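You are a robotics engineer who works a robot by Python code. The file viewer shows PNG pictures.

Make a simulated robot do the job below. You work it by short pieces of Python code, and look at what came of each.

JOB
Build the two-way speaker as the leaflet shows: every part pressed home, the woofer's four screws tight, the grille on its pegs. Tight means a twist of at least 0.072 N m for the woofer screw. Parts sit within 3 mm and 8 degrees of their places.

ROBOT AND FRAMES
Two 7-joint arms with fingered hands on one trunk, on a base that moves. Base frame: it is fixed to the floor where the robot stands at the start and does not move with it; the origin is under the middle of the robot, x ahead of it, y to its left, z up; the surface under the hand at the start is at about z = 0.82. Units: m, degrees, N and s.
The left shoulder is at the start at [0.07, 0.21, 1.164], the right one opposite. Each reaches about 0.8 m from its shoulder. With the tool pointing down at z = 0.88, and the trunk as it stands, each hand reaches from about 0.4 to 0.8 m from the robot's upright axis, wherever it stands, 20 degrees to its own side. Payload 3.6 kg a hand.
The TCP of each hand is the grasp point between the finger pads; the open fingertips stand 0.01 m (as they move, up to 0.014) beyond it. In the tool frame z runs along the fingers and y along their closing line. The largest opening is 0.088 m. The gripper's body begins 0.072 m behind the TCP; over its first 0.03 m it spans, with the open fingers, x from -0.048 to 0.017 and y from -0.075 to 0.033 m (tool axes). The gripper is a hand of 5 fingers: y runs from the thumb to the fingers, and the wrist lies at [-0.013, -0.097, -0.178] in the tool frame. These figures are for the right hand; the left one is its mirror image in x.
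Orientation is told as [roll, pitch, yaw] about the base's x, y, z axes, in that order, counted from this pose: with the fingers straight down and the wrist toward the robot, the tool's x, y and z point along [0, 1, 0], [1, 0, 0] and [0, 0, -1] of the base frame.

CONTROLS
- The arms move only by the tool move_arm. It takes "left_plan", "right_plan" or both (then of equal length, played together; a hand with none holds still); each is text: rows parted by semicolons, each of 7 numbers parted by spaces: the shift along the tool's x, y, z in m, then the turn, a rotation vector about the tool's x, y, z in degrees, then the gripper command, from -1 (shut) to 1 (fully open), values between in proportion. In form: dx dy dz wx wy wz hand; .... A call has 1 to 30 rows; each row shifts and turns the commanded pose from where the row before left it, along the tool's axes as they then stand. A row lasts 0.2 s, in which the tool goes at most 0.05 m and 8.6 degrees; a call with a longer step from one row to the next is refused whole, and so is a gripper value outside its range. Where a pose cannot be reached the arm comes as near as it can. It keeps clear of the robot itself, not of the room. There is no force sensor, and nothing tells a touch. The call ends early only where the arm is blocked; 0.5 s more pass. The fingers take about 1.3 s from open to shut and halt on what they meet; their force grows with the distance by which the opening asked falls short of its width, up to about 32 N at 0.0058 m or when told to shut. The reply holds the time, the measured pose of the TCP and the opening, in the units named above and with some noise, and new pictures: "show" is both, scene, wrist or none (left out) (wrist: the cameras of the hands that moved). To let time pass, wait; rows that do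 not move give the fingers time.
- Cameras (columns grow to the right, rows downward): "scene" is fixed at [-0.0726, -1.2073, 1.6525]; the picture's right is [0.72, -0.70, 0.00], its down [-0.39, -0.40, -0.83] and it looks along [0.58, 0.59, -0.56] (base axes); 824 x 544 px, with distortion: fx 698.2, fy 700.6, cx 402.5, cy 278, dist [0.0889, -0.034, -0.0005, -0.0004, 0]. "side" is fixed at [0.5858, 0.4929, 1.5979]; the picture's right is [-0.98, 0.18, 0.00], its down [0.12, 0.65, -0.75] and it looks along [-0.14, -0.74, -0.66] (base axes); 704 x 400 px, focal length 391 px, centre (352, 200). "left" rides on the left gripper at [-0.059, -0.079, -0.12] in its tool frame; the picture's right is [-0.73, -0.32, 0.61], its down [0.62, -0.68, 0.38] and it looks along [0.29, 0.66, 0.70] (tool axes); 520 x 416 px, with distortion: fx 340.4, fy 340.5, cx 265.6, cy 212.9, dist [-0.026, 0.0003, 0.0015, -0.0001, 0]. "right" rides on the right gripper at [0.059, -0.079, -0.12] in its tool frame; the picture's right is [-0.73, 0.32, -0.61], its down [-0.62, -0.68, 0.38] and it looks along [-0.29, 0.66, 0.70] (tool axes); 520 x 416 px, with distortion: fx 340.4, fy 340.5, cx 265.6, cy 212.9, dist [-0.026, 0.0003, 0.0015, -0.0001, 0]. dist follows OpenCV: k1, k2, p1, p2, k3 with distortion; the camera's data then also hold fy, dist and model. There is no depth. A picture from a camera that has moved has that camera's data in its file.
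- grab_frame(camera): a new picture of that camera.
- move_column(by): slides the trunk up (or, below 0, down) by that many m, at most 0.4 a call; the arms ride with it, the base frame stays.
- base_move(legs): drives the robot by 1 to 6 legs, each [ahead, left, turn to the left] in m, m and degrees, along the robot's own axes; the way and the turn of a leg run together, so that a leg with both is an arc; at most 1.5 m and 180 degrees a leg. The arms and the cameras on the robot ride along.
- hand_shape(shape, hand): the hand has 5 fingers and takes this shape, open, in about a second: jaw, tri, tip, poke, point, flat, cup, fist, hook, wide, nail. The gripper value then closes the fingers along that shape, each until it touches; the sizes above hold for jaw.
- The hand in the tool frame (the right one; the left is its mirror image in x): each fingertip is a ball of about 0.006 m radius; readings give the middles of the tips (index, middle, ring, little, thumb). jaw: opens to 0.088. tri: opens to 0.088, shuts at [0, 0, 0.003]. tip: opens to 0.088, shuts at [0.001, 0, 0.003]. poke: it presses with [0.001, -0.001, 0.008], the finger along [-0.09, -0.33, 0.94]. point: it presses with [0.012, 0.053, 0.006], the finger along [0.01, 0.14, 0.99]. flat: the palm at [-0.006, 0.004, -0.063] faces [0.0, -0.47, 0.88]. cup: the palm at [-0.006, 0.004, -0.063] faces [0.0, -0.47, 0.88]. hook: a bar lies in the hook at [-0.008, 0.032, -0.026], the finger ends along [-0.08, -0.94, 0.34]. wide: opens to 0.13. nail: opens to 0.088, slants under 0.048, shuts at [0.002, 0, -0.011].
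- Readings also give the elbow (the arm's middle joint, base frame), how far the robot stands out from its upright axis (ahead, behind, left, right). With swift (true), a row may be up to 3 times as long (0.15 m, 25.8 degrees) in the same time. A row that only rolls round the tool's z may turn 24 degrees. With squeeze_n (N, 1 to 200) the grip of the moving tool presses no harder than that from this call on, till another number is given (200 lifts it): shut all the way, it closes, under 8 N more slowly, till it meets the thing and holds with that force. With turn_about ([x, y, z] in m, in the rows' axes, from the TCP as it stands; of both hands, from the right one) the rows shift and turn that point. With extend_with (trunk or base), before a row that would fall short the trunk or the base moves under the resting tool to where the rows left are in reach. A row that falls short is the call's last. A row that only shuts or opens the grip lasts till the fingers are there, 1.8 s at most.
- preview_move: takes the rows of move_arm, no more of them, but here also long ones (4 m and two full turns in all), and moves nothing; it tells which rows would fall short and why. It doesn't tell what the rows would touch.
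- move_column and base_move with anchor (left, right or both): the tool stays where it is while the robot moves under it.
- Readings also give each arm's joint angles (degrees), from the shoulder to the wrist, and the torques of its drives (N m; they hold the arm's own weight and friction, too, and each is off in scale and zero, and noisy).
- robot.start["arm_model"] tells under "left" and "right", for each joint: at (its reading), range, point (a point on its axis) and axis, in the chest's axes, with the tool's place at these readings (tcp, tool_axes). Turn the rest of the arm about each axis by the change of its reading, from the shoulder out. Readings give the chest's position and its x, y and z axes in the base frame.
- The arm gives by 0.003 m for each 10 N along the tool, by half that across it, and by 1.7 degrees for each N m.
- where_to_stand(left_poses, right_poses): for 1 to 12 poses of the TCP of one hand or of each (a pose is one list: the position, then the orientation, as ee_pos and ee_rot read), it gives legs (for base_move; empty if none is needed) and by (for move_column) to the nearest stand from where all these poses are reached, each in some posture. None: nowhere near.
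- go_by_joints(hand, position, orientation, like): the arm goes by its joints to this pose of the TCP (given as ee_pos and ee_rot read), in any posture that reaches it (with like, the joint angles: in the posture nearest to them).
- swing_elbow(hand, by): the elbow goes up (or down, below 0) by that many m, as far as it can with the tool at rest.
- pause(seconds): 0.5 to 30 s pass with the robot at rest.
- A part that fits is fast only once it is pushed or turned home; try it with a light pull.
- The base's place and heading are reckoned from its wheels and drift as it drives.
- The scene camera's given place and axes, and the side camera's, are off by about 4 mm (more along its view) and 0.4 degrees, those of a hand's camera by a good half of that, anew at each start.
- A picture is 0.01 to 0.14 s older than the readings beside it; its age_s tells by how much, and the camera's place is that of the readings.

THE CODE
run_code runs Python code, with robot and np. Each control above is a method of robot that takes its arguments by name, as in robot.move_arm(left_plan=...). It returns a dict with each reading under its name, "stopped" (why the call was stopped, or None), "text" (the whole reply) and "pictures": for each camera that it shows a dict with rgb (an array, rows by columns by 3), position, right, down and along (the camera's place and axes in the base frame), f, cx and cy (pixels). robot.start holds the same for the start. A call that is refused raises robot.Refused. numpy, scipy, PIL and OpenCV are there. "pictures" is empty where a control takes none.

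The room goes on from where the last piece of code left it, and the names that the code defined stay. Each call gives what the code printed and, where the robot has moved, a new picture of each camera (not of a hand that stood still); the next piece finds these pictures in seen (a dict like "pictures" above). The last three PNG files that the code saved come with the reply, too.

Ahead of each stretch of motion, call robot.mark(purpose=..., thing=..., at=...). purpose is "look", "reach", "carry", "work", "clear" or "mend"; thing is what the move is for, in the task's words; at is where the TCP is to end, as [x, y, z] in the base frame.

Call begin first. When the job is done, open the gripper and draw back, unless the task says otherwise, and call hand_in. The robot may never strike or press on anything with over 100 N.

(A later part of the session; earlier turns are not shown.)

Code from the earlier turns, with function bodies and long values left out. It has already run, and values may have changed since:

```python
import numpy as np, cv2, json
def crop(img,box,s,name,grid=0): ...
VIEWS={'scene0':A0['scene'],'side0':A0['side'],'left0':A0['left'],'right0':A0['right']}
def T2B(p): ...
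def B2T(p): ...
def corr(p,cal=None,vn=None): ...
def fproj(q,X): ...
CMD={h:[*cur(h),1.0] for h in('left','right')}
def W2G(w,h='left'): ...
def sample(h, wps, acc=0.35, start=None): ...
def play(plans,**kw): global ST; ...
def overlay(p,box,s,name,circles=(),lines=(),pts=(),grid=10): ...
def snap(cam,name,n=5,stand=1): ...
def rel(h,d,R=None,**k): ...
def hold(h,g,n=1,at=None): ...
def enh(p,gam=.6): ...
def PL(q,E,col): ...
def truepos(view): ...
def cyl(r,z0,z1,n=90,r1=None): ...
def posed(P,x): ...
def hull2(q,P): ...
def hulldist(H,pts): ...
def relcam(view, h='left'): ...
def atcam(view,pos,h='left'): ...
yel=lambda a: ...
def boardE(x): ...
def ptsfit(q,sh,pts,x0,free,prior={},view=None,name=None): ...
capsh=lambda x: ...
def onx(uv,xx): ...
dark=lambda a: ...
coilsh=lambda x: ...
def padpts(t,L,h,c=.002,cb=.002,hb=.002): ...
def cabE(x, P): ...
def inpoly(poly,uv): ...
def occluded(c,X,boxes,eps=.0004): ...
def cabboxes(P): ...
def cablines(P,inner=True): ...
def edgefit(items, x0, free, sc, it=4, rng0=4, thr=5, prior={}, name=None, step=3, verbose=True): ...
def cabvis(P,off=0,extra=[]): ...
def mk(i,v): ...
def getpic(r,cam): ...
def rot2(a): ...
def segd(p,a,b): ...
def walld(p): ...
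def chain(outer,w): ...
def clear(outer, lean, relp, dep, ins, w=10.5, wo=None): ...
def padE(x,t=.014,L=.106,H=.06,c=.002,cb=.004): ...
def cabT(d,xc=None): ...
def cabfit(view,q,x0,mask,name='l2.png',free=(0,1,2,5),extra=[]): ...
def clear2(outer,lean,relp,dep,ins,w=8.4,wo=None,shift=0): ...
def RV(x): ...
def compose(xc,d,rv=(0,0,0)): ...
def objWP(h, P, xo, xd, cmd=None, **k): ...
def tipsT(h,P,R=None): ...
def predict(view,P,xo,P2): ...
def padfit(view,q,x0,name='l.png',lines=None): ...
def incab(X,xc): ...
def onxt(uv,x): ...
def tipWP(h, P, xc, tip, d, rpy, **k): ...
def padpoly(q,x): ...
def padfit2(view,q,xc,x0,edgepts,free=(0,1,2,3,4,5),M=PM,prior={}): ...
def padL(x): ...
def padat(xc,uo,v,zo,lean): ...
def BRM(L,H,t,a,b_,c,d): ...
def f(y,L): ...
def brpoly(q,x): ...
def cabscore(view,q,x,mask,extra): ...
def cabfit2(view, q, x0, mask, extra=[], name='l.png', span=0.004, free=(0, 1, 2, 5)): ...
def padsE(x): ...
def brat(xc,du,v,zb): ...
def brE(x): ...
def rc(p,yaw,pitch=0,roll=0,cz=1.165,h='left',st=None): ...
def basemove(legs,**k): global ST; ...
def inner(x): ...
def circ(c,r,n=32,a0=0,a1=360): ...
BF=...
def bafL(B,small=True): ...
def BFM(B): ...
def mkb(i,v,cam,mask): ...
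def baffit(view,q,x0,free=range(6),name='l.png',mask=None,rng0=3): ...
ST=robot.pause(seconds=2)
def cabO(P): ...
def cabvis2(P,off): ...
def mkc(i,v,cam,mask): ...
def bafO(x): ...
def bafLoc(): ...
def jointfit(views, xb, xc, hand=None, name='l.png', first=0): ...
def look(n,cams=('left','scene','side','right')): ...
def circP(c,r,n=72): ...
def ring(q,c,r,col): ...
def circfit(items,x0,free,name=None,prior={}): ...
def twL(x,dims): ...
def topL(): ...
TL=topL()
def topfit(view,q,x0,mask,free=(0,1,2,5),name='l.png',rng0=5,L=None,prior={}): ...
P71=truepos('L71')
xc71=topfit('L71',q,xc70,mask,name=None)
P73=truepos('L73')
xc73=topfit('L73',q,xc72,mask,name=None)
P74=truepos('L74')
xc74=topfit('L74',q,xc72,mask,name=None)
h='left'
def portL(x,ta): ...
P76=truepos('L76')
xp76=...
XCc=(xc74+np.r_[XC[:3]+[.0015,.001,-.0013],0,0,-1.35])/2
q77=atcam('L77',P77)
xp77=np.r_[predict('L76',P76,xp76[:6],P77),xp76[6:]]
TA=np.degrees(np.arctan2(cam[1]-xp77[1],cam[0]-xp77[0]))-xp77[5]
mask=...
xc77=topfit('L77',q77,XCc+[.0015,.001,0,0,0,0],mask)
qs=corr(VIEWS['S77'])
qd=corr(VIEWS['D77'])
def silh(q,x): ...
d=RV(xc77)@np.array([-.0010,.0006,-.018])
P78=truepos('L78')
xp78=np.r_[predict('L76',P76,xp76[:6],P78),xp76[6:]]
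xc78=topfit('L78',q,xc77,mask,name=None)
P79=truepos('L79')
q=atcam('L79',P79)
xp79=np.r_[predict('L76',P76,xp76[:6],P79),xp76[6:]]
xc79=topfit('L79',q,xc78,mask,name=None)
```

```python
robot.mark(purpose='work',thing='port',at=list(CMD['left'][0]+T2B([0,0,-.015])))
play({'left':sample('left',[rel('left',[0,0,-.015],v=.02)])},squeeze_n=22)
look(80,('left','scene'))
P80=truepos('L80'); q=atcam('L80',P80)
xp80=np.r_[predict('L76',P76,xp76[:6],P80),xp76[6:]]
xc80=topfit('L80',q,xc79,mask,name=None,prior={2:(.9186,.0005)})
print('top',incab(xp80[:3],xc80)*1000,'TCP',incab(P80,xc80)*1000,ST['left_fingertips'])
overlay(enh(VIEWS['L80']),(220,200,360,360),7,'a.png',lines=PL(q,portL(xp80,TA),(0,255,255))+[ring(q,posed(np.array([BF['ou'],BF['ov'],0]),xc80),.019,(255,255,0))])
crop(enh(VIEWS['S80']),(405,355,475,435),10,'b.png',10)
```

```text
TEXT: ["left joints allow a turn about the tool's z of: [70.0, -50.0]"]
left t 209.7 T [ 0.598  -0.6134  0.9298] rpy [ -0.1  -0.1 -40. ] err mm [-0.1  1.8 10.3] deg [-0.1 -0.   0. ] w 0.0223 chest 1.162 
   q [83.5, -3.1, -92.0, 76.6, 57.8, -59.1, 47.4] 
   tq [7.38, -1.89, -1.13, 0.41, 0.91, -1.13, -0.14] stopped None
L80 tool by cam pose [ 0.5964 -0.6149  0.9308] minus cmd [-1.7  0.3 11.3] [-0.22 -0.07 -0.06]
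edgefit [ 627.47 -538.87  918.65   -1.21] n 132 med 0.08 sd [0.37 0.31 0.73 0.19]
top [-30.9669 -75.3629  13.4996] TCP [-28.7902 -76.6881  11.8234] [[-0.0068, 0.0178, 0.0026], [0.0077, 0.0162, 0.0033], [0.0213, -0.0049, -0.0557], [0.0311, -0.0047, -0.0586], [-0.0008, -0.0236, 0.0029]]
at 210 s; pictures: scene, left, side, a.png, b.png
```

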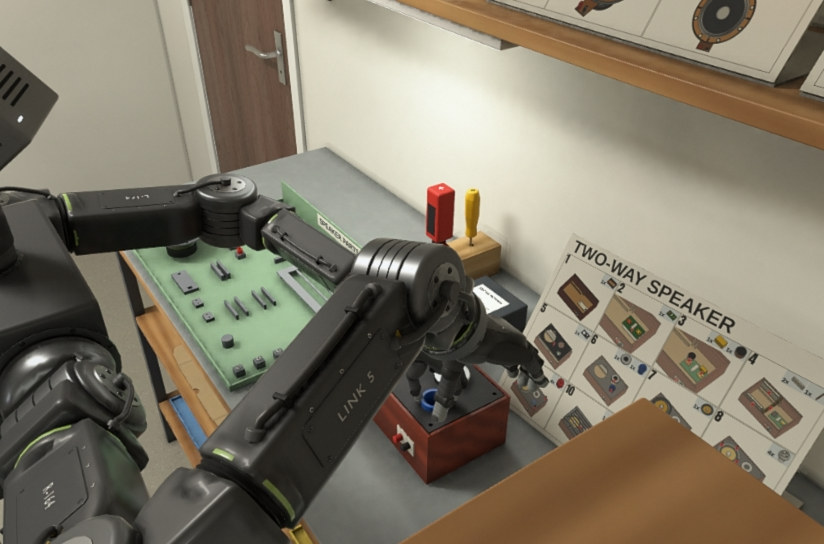

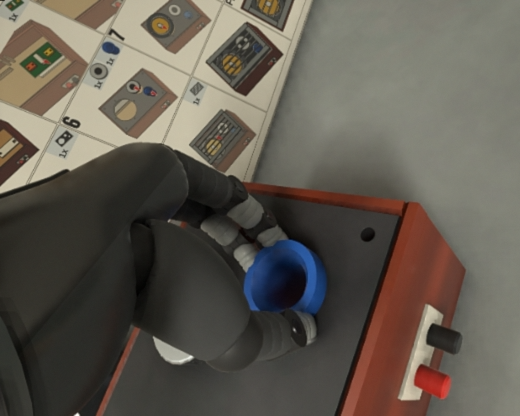

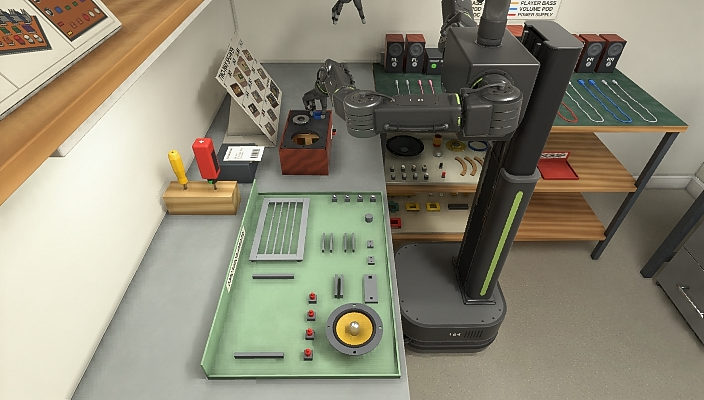

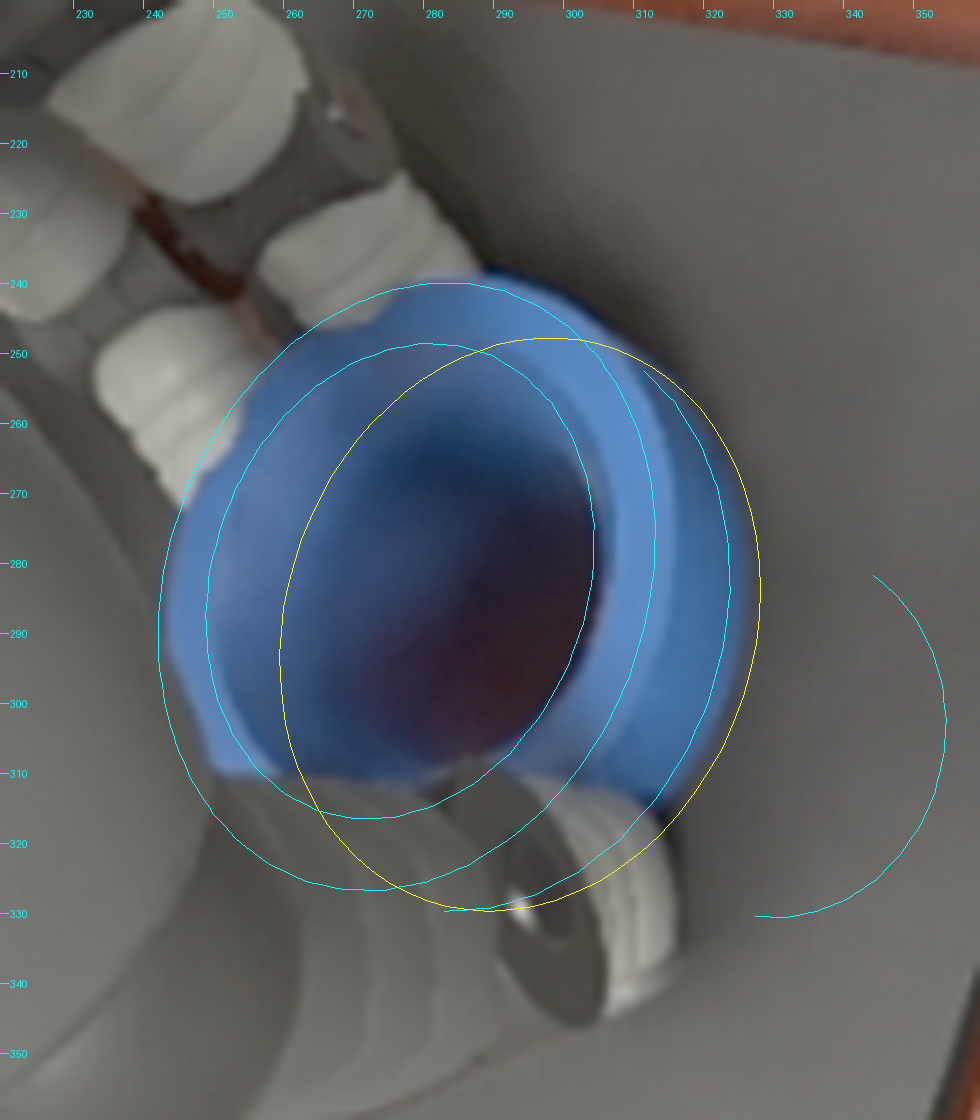

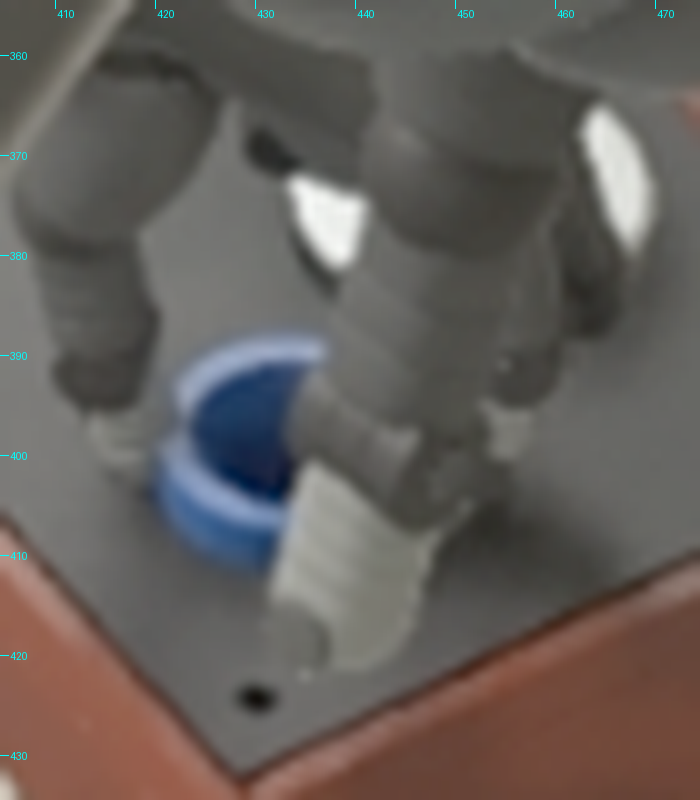

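```python
hc=posed(np.array([BF['ou'],BF['ov'],0]),xc80)
m80=[np.array([(225,270),(243,292),(250,307),(300,307),(318,314),(320,345),(270,370),(225,370)],float),np.array([(230,230),(280,232),(278,246),(258,252),(256,264),(244,276),(230,276)],float)]
def portL2(x,ta):
    ro,ri,hf=x[6:9]
    return posed(np.array(circ([0,0,0],ro,40)+circ([0,0,0],ri,32)+circ([0,0,-hf],ro,14,ta-70,ta+70)),x)
x=edgefit([dict(view='L80',cam=q,lines=lambda x:portL2(x,TA),mask=m80,ds=.001)],np.r_[hc+[0,0,.011],0,0,xp80[5],.019,.0149,.0095],[0,1,2,8],[.001]*3+[1]*3+[.001]*3,name='l.png',rng0=3,thr=2)
print(incab(x[:3],xc80)*1000,x[8])
x=edgefit([dict(view='L80',cam=q,lines=lambda x:portL2(x,TA),mask=m80,ds=.001)],np.r_[hc+[0,0,.011],0,0,xp80[5],.019,.0149,.0095],[2,6,7,8],[.001]*3+[1]*3+[.001]*3,rng0=3,thr=2)
print(incab(x[:3],xc80)*1000,x[6:])
```

```text
edgefit [ 592.88 -614.09  933.5     8.44] n 140 med 0.21 sd [0.69 0.19 0.93 0.47]
[-32.9938 -75.9388  14.8557] 0.008442208314346548
edgefit [930.29  19.7   15.18   8.55] n 141 med 0.24 sd [0.21 0.13 0.22 0.42]
[-30.3294 -75.7891  11.6403] [0.0197 0.0152 0.0085]
at 210 s; pictures: l.png
```

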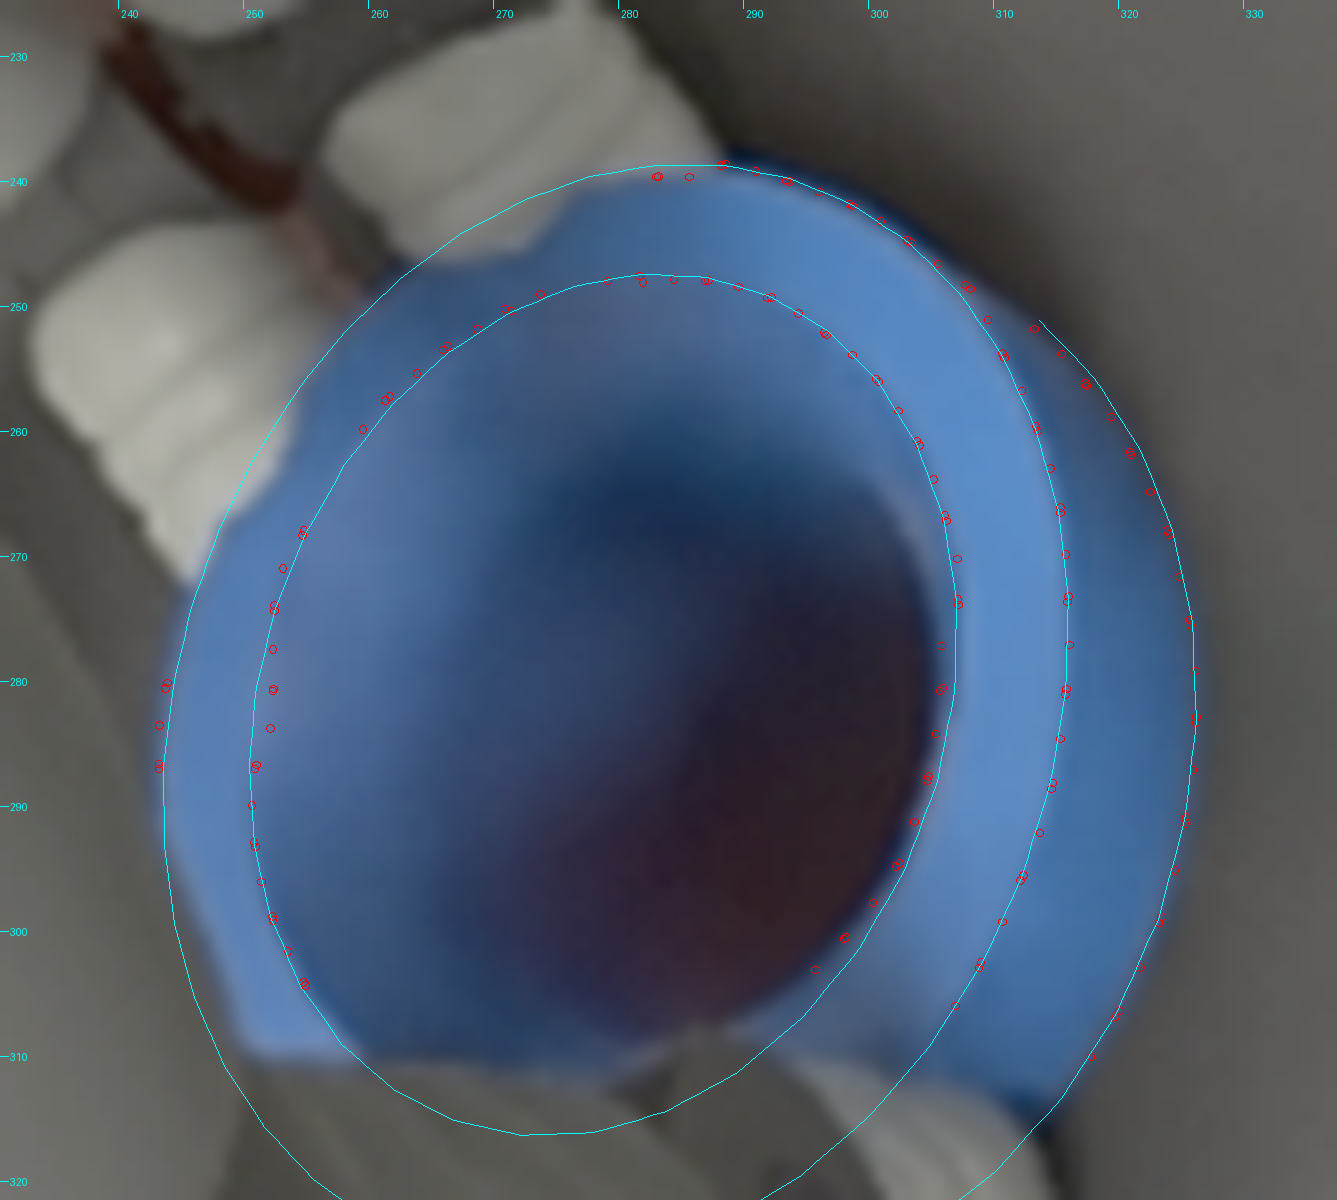

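```python
c=CMD[h]; Rq=c[1]
robot.mark(purpose='work',thing='port',at=list(c[0]+T2B([0,0,.012])))
# unload, open, rise, narrow
up=sample(h,[rel(h,[0,0,.0095],v=.04)]); up+=hold(h,W2G(.046),1,at=up[-1])
play({h:up},squeeze_n=12)
top=hc+[0,0,.0116]
tcp=top+B2T(Rq@np.array([0,.0007,0]))+[0,0,.009+.004]
dd=tcp-P80; dd[2]=tcp[2]-.9303
ps=sample(h,[rel(h,dd,v=.06)]); ps+=hold(h,W2G(.0225),1,at=ps[-1])
play({h:ps},squeeze_n=30)
look(81,('left','scene'))
P81=truepos('L81'); q=atcam('L81',P81); xc81=topfit('L81',q,xc80,mask,name=None,prior={2:(.9186,.0005)})
print(incab(tipsT(h,P81)[[0,1,4]],xc81)*1000-[BF['ou']*1000,BF['ov']*1000,0])
crop(enh(VIEWS['L81']),(220,200,360,360),6,'a.png',10)
```

```text
TEXT: ["left joints allow a turn about the tool's z of: [70.0, -50.0]"]
left t 211.7 T [ 0.5957 -0.6154  0.929 ] rpy [ -0.2   0.  -40.1] err mm [-2.3 -0.3  0. ] deg [-0.2  0.1 -0.1] w 0.0473 chest 1.1619 
   q [83.7, -3.0, -91.9, 77.2, 57.7, -59.7, 47.5] 
   tq [18.7, -1.06, 4.68, 0.21, -0.29, 0.39, 0.11] stopped None
TEXT: ["left joints allow a turn about the tool's z of: [70.0, -60.0]"]
left t 213.9 T [ 0.5965 -0.6133  0.942 ] rpy [ -0.1   0.2 -40.2] err mm [-0.6  1.3  0.1] deg [ 0.1  0.2 -0.2] w 0.0228 chest 1.1619 
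   q [84.7, -2.7, -90.8, 77.9, 58.7, -60.9, 47.2] 
   tq [18.95, -0.81, 4.82, 0.22, -0.31, 0.39, 0.1] stopped None
L81 tool by cam pose [ 0.598  -0.6132  0.9436] minus cmd [0.9 1.4 1.6] [ 0.12 -0.11 -0.12]
edgefit [ 628.12 -538.47  918.72   -1.12] n 135 med 0.07 sd [0.4  0.34 0.88 0.19]
[[  9.8081 -17.2898  20.9259]
 [ 18.487   -6.0467  21.3259]
 [-12.1094  10.0144  22.2259]]
at 214 s; pictures: scene, left, side, a.png
```

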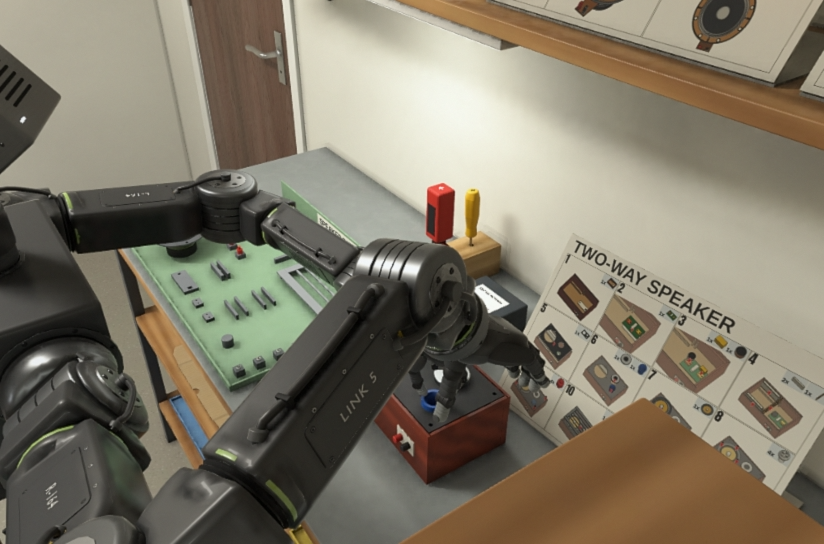

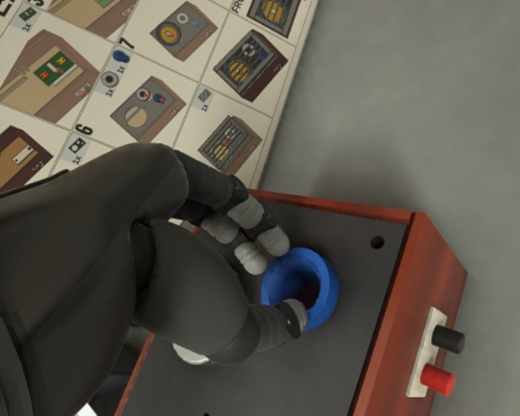

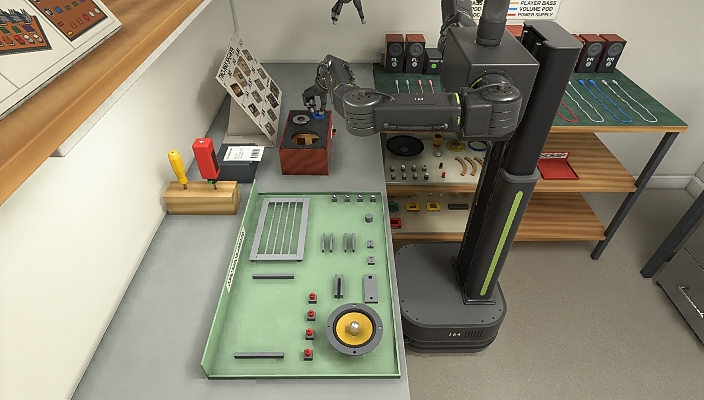

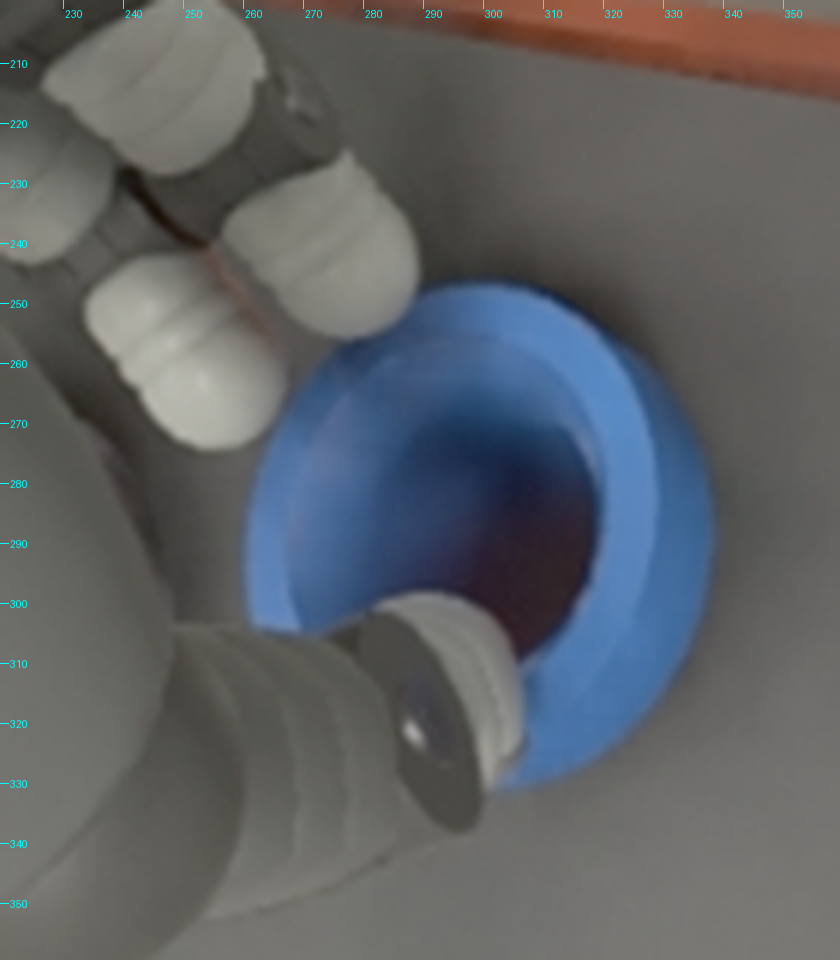

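```python
def porth(view,q,xc,masks):
    hc=posed(np.array([BF['ou'],BF['ov'],0]),xc); cam=B2T(q['position']); ta=np.degrees(np.arctan2(cam[1]-hc[1],cam[0]-hc[0]))
    x=edgefit([dict(view=view,cam=q,lines=lambda x:portL2(x,ta),mask=masks,ds=.001)],np.r_[hc+[0,0,.011],0,0,0,.0195,.015,.009],[2,6,7,8],[.001]*3+[1]*3+[.001]*3,rng0=3,thr=2,name='l.png')
    print(view,'top',incab(x[:3],xc)[2]*1000); return x
m81=[np.array([(225,200),(292,200),(292,256),(270,264),(264,278),(225,278)],float),np.array([(225,300),(280,296),(300,296),(310,315),(306,335),(225,350)],float)]
porth('L81',q,xc81,m81)
sh=np.array([-.0015,.0013,0])
ps=sample(h,[rel(h,sh+[0,0,-.002],v=.02,b=.001),rel(h,sh+[0,0,-.0125],v=.02)])
play({h:ps},squeeze_n=30)
look(82,('left','scene'))
P82=truepos('L82'); q=atcam('L82',P82); xc82=topfit('L82',q,xc80,mask,name=None,prior={2:(.9186,.0005)})
print(incab(tipsT(h,P82)[[0,1,4]],xc82)*1000-[BF['ou']*1000,BF['ov']*1000,0])
porth('L82',q,xc82,m81)
```

```text
edgefit [929.86  19.25  14.93   8.88] n 146 med 0.15 sd [0.24 0.13 0.22 0.43]
L81 top 11.1477317771842
TEXT: ["left joints allow a turn about the tool's z of: [80.0, -60.0]"]
left t 215.1 T [ 0.5961 -0.612   0.938 ] rpy [  0.   -0.6 -40.3] err mm [0.5 1.4 8.6] deg [-0.4 -0.5 -0.3] w 0.0224 chest 1.1617 
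   q [83.9, -2.4, -91.2, 78.2, 57.3, -60.1, 47.8] 
   tq [8.44, -1.55, -0.64, 0.31, 0.99, -1.29, -0.01] stopped None
L82 tool by cam pose [ 0.5955 -0.6137  0.938 ] minus cmd [-0.1 -0.3  8.5] [-0.34 -0.59 -0.13]
edgefit [ 627.33 -538.9   918.56   -1.02] n 129 med 0.13 sd [0.39 0.32 0.74 0.22]
[[  8.927  -16.3975  16.27  ]
 [ 17.8359  -3.7963  17.77  ]
 [-13.706   11.4327  16.87  ]]
edgefit [928.63  19.17  14.84   9.11] n 125 med 0.19 sd [0.24 0.13 0.23 0.42]
L82 top 10.07271134011911
at 215 s; pictures: scene, left, side, l.png
```

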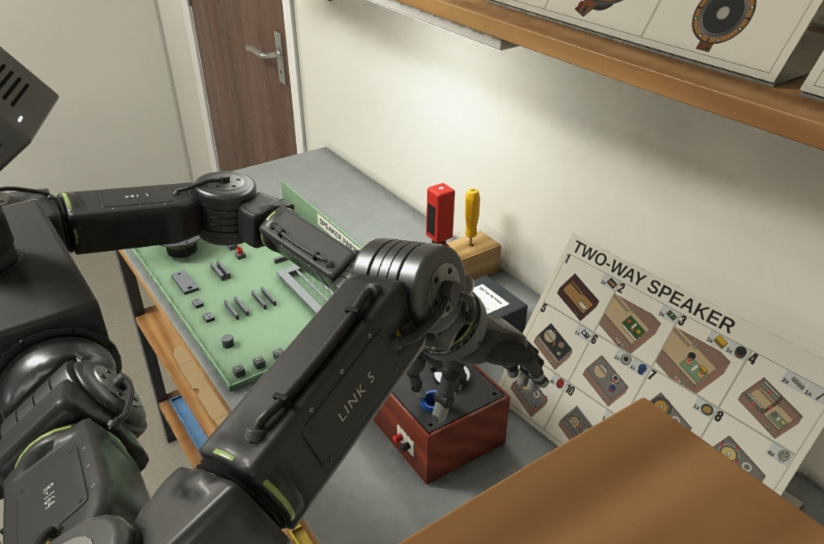

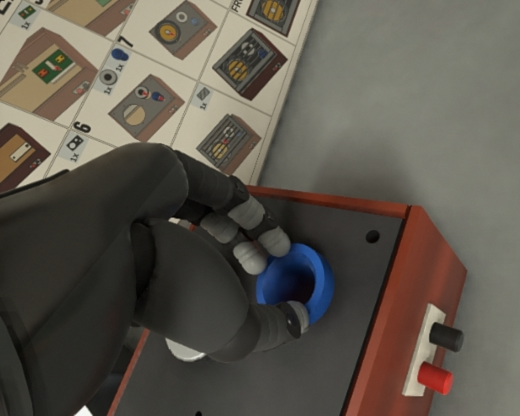

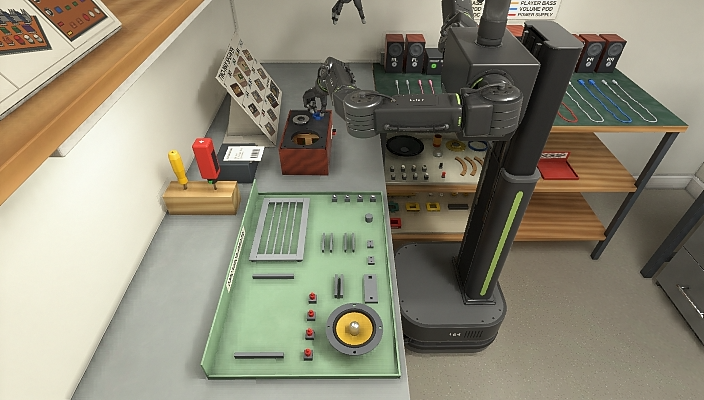

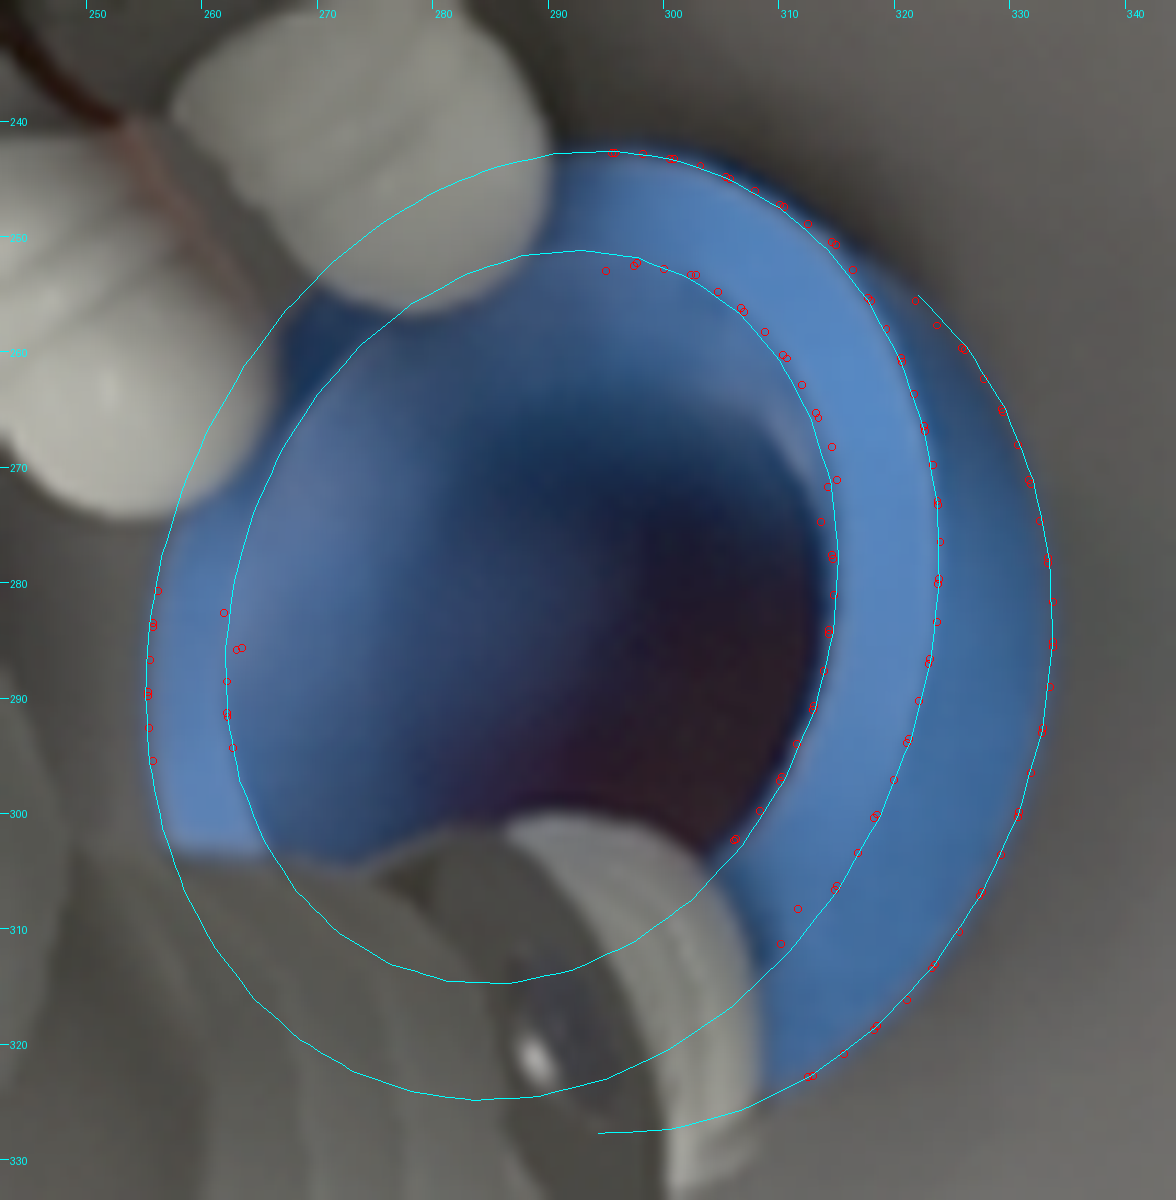

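```python
def twh(view,q,xc,masks,name='l.png'):
    hc=posed(np.array([BF['tu'],BF['tv'],0]),xc); cam=B2T(q['position']); ta=np.degrees(np.arctan2(cam[1]-hc[1],cam[0]-hc[0]))
    def L(x):
        return posed(np.array(circ([0,0,0],x[6],48)+circ([0,0,x[10]],x[7],32)+circ([0,0,-x[8]],x[9],14,ta-60,ta+60)),x)
    x=edgefit([dict(view=view,cam=q,lines=L,mask=masks,ds=.001)],np.r_[hc+[0,0,.0105],0,0,0,.0268,.0128,.009,.0272,.0019],[2,6,7,8,10],[.001]*3+[1]*3+[.001]*5,rng0=2.5,thr=2,name=name)
    print(view,'top',incab(x[:3],xc)[2]*1000); return x
mt=[np.array([(200,230),(236,270),(252,318),(300,324),(325,330),(330,370),(200,380)],float),np.array([(220,200),(282,205),(280,225),(258,240),(243,258),(220,250)],float)]
for v,P,xc_ in (('L71',P71,xc71),('L73',P73,xc73),('L74',P74,xc74)):
    twh(v,atcam(v,P),xc_,mt)
```

```text
edgefit [932.9   26.68  12.82  11.04   3.22] n 190 med 0.27 sd [0.59 0.31 0.12 0.97 0.64]
L71 top 13.514238267417154
edgefit [926.98  28.26  12.97   9.72   1.22] n 188 med 0.34 sd [0.36 0.15 0.13 0.64 0.43]
L73 top 8.669139713074259
edgefit [926.76  28.31  13.     9.87   1.16] n 190 med 0.32 sd [0.32 0.13 0.13 0.57 0.4 ]
L74 top 8.525074207934246
at 215 s; pictures: l.png
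```

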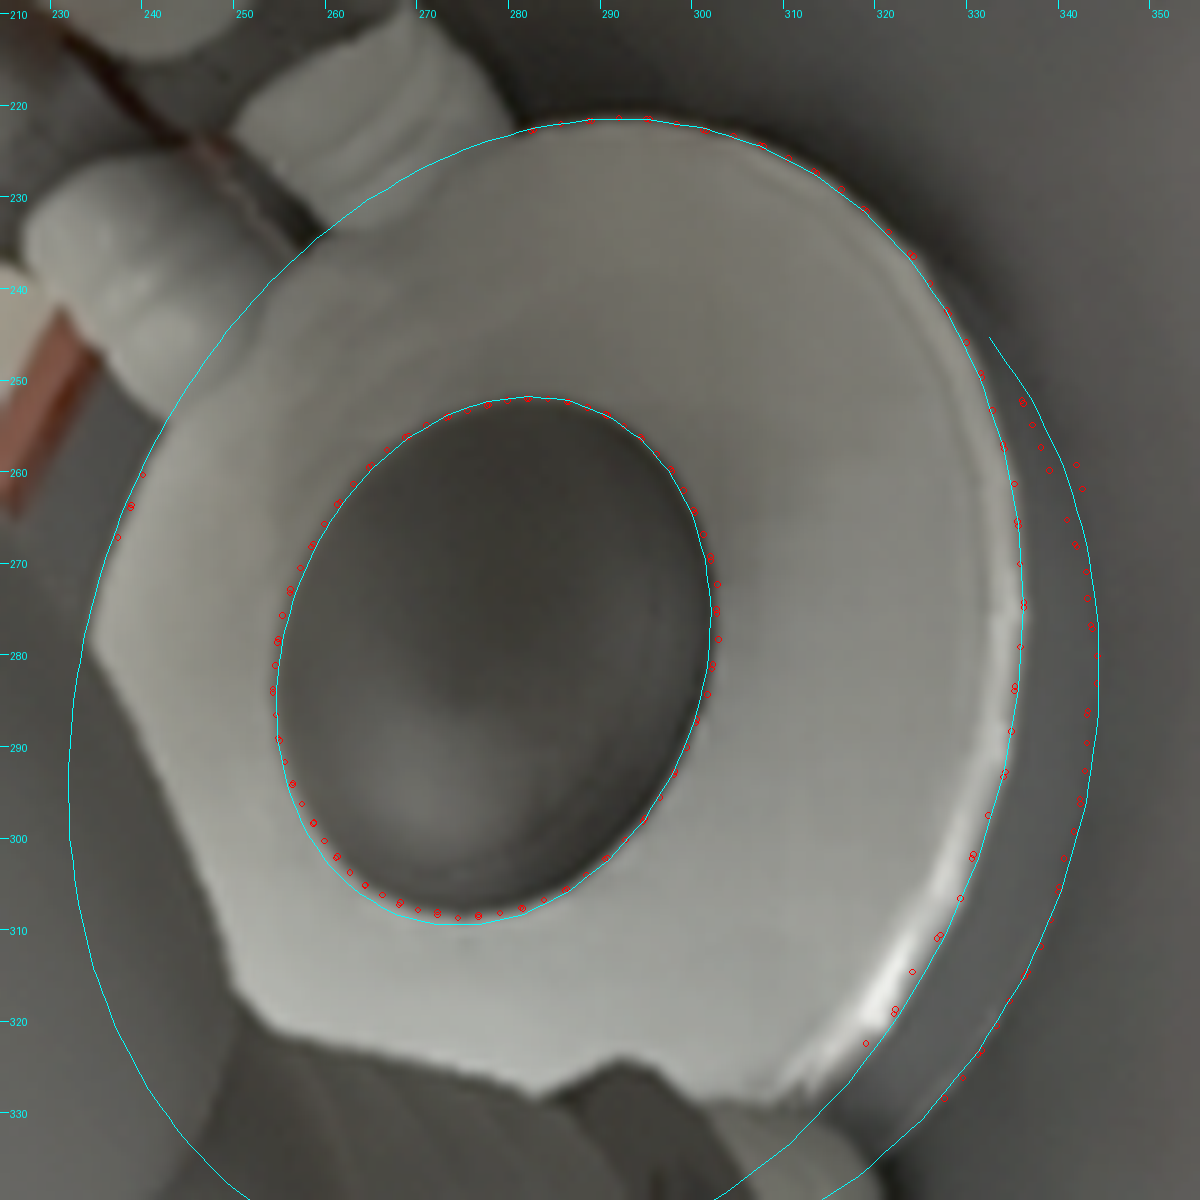

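```python
crop(enh(VIEWS['S82'],.8),(140,208,216,268),15,'a.png',10)
snap('side','D82')
crop(enh(VIEWS['D82'],.8),(318,295,392,365),14,'b.png',10)
print([k for k in VIEWS if k[0]=='L'][:80])
WO=np.array([0.4753,0.1587,0.873])
for k,v in VIEWS.items():
    if v.get('cam')=='left' and 'cmd' in v:
        qq=corr(v); X=T2B(WO); z=(X-qq['position'])@qq['along']
        if z>0.05:
            uv=fproj(qq,X)[0]
            if 0<uv[0]<520 and 0<uv[1]<416 and z/np.linalg.norm(X-qq['position'])>.6: print(k,uv.round(),z.round(3))
```

```text
['L2', 'L2b', 'L3', 'L4', 'L5', 'L6', 'L7', 'L8', 'L9', 'L10', 'L11', 'L12', 'L13', 'L14', 'L15', 'L16', 'L17', 'L18', 'L19', 'L20', 'L21', 'L22', 'L23', 'L24', 'L25', 'L26', 'L27', 'L28', 'L29', 'L30', 'L31', 'L32', 'L33', 'L34', 'L35', 'L36', 'L37', 'L38', 'L39', 'L40', 'L41', 'L42', 'L43', 'L44', 'L45', 'L46', 'L47', 'L48', 'L49', 'L50', 'L51', 'L52', 'L53', 'L54', 'L55', 'L56', 'L57', 'L58', 'L59', 'L60', 'L61', 'L62', 'L63', 'L64', 'L65', 'L66', 'L67', 'L68', 'L69', 'L70', 'L71', 'L72', 'L73', 'L74', 'L75', 'L76', 'L77', 'L78', 'L79', 'L80']
L2b [168. 356.] 0.252
L3 [ 99. 340.] 0.213
L4 [ 65. 330.] 0.197
L5 [ 49. 334.] 0.189
L6 [139. 345.] 0.23
L25 [ 25. 393.] 0.236
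at 215 s; pictures: a.png, b.png
```

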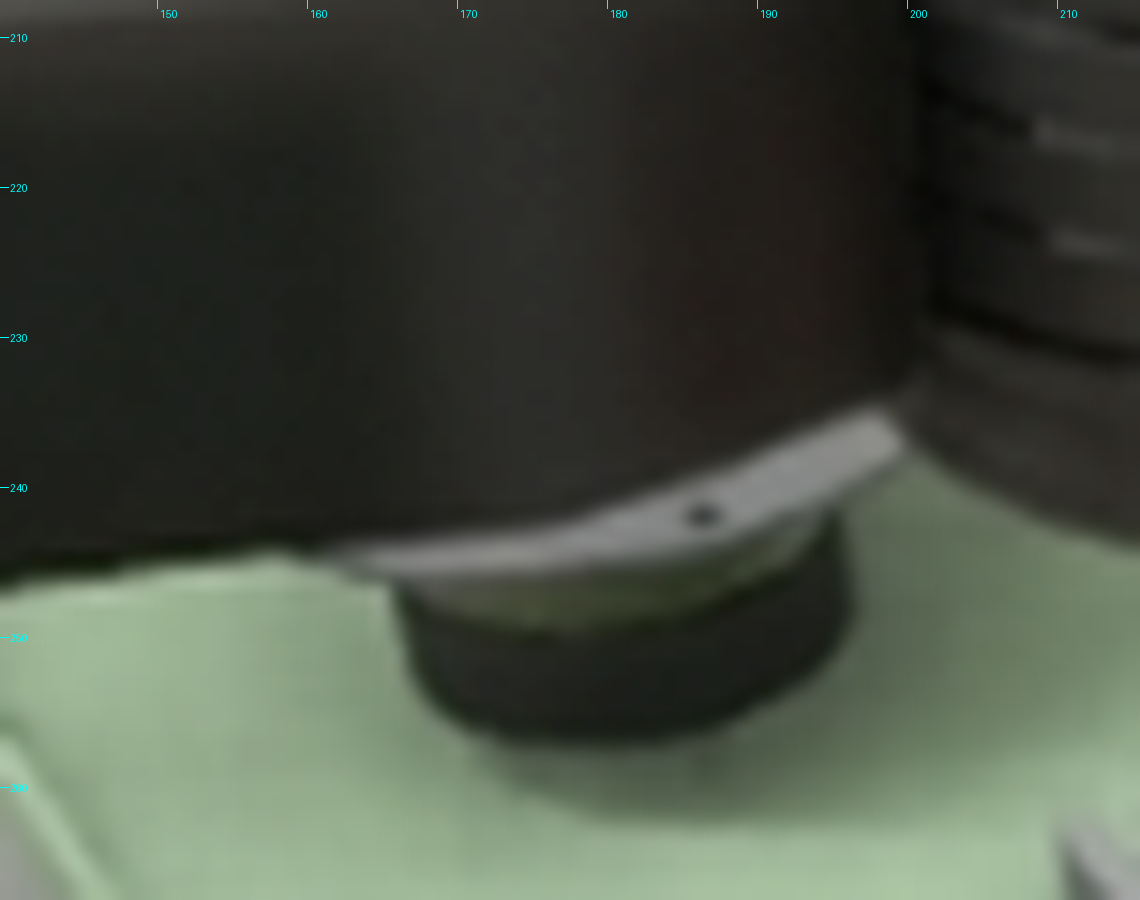

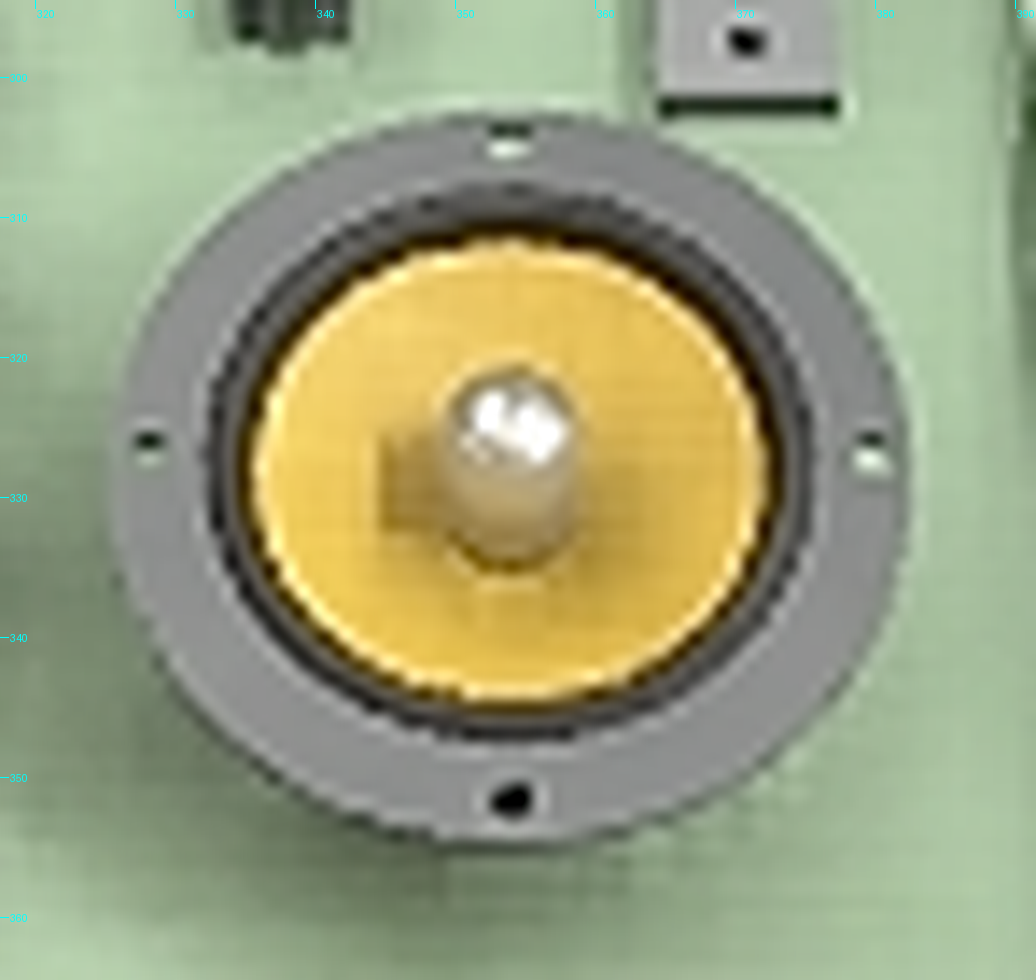

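```python
b=(140,208,216,268)
overlay(enh(VIEWS['S77'],.8),b,15,'a.png',lines=[ring(corr(VIEWS['S77']),WO,.06,(0,255,255))]+[ring(corr(VIEWS['S77']),WO+[0,0,dz],.0095,(255,0,0)) for dz in(-.01,0,.01)]+[ring(corr(VIEWS['S77']),np.r_[WO[:2],.8235],.032,(0,255,255))])
overlay(enh(VIEWS['D82'],.8),(318,295,392,365),14,'b.png',lines=[ring(corr(VIEWS['D82']),WO,.06,(0,255,255))]+[ring(corr(VIEWS['D82']),WO+[0,0,dz],.0095,(255,0,0)) for dz in(-.01,0,.01)])
crop(enh(VIEWS['L2b']),(60,280,280,416),5,'c.png',10)
```

```text
at 215 s; pictures: a.png, b.png, c.png
```

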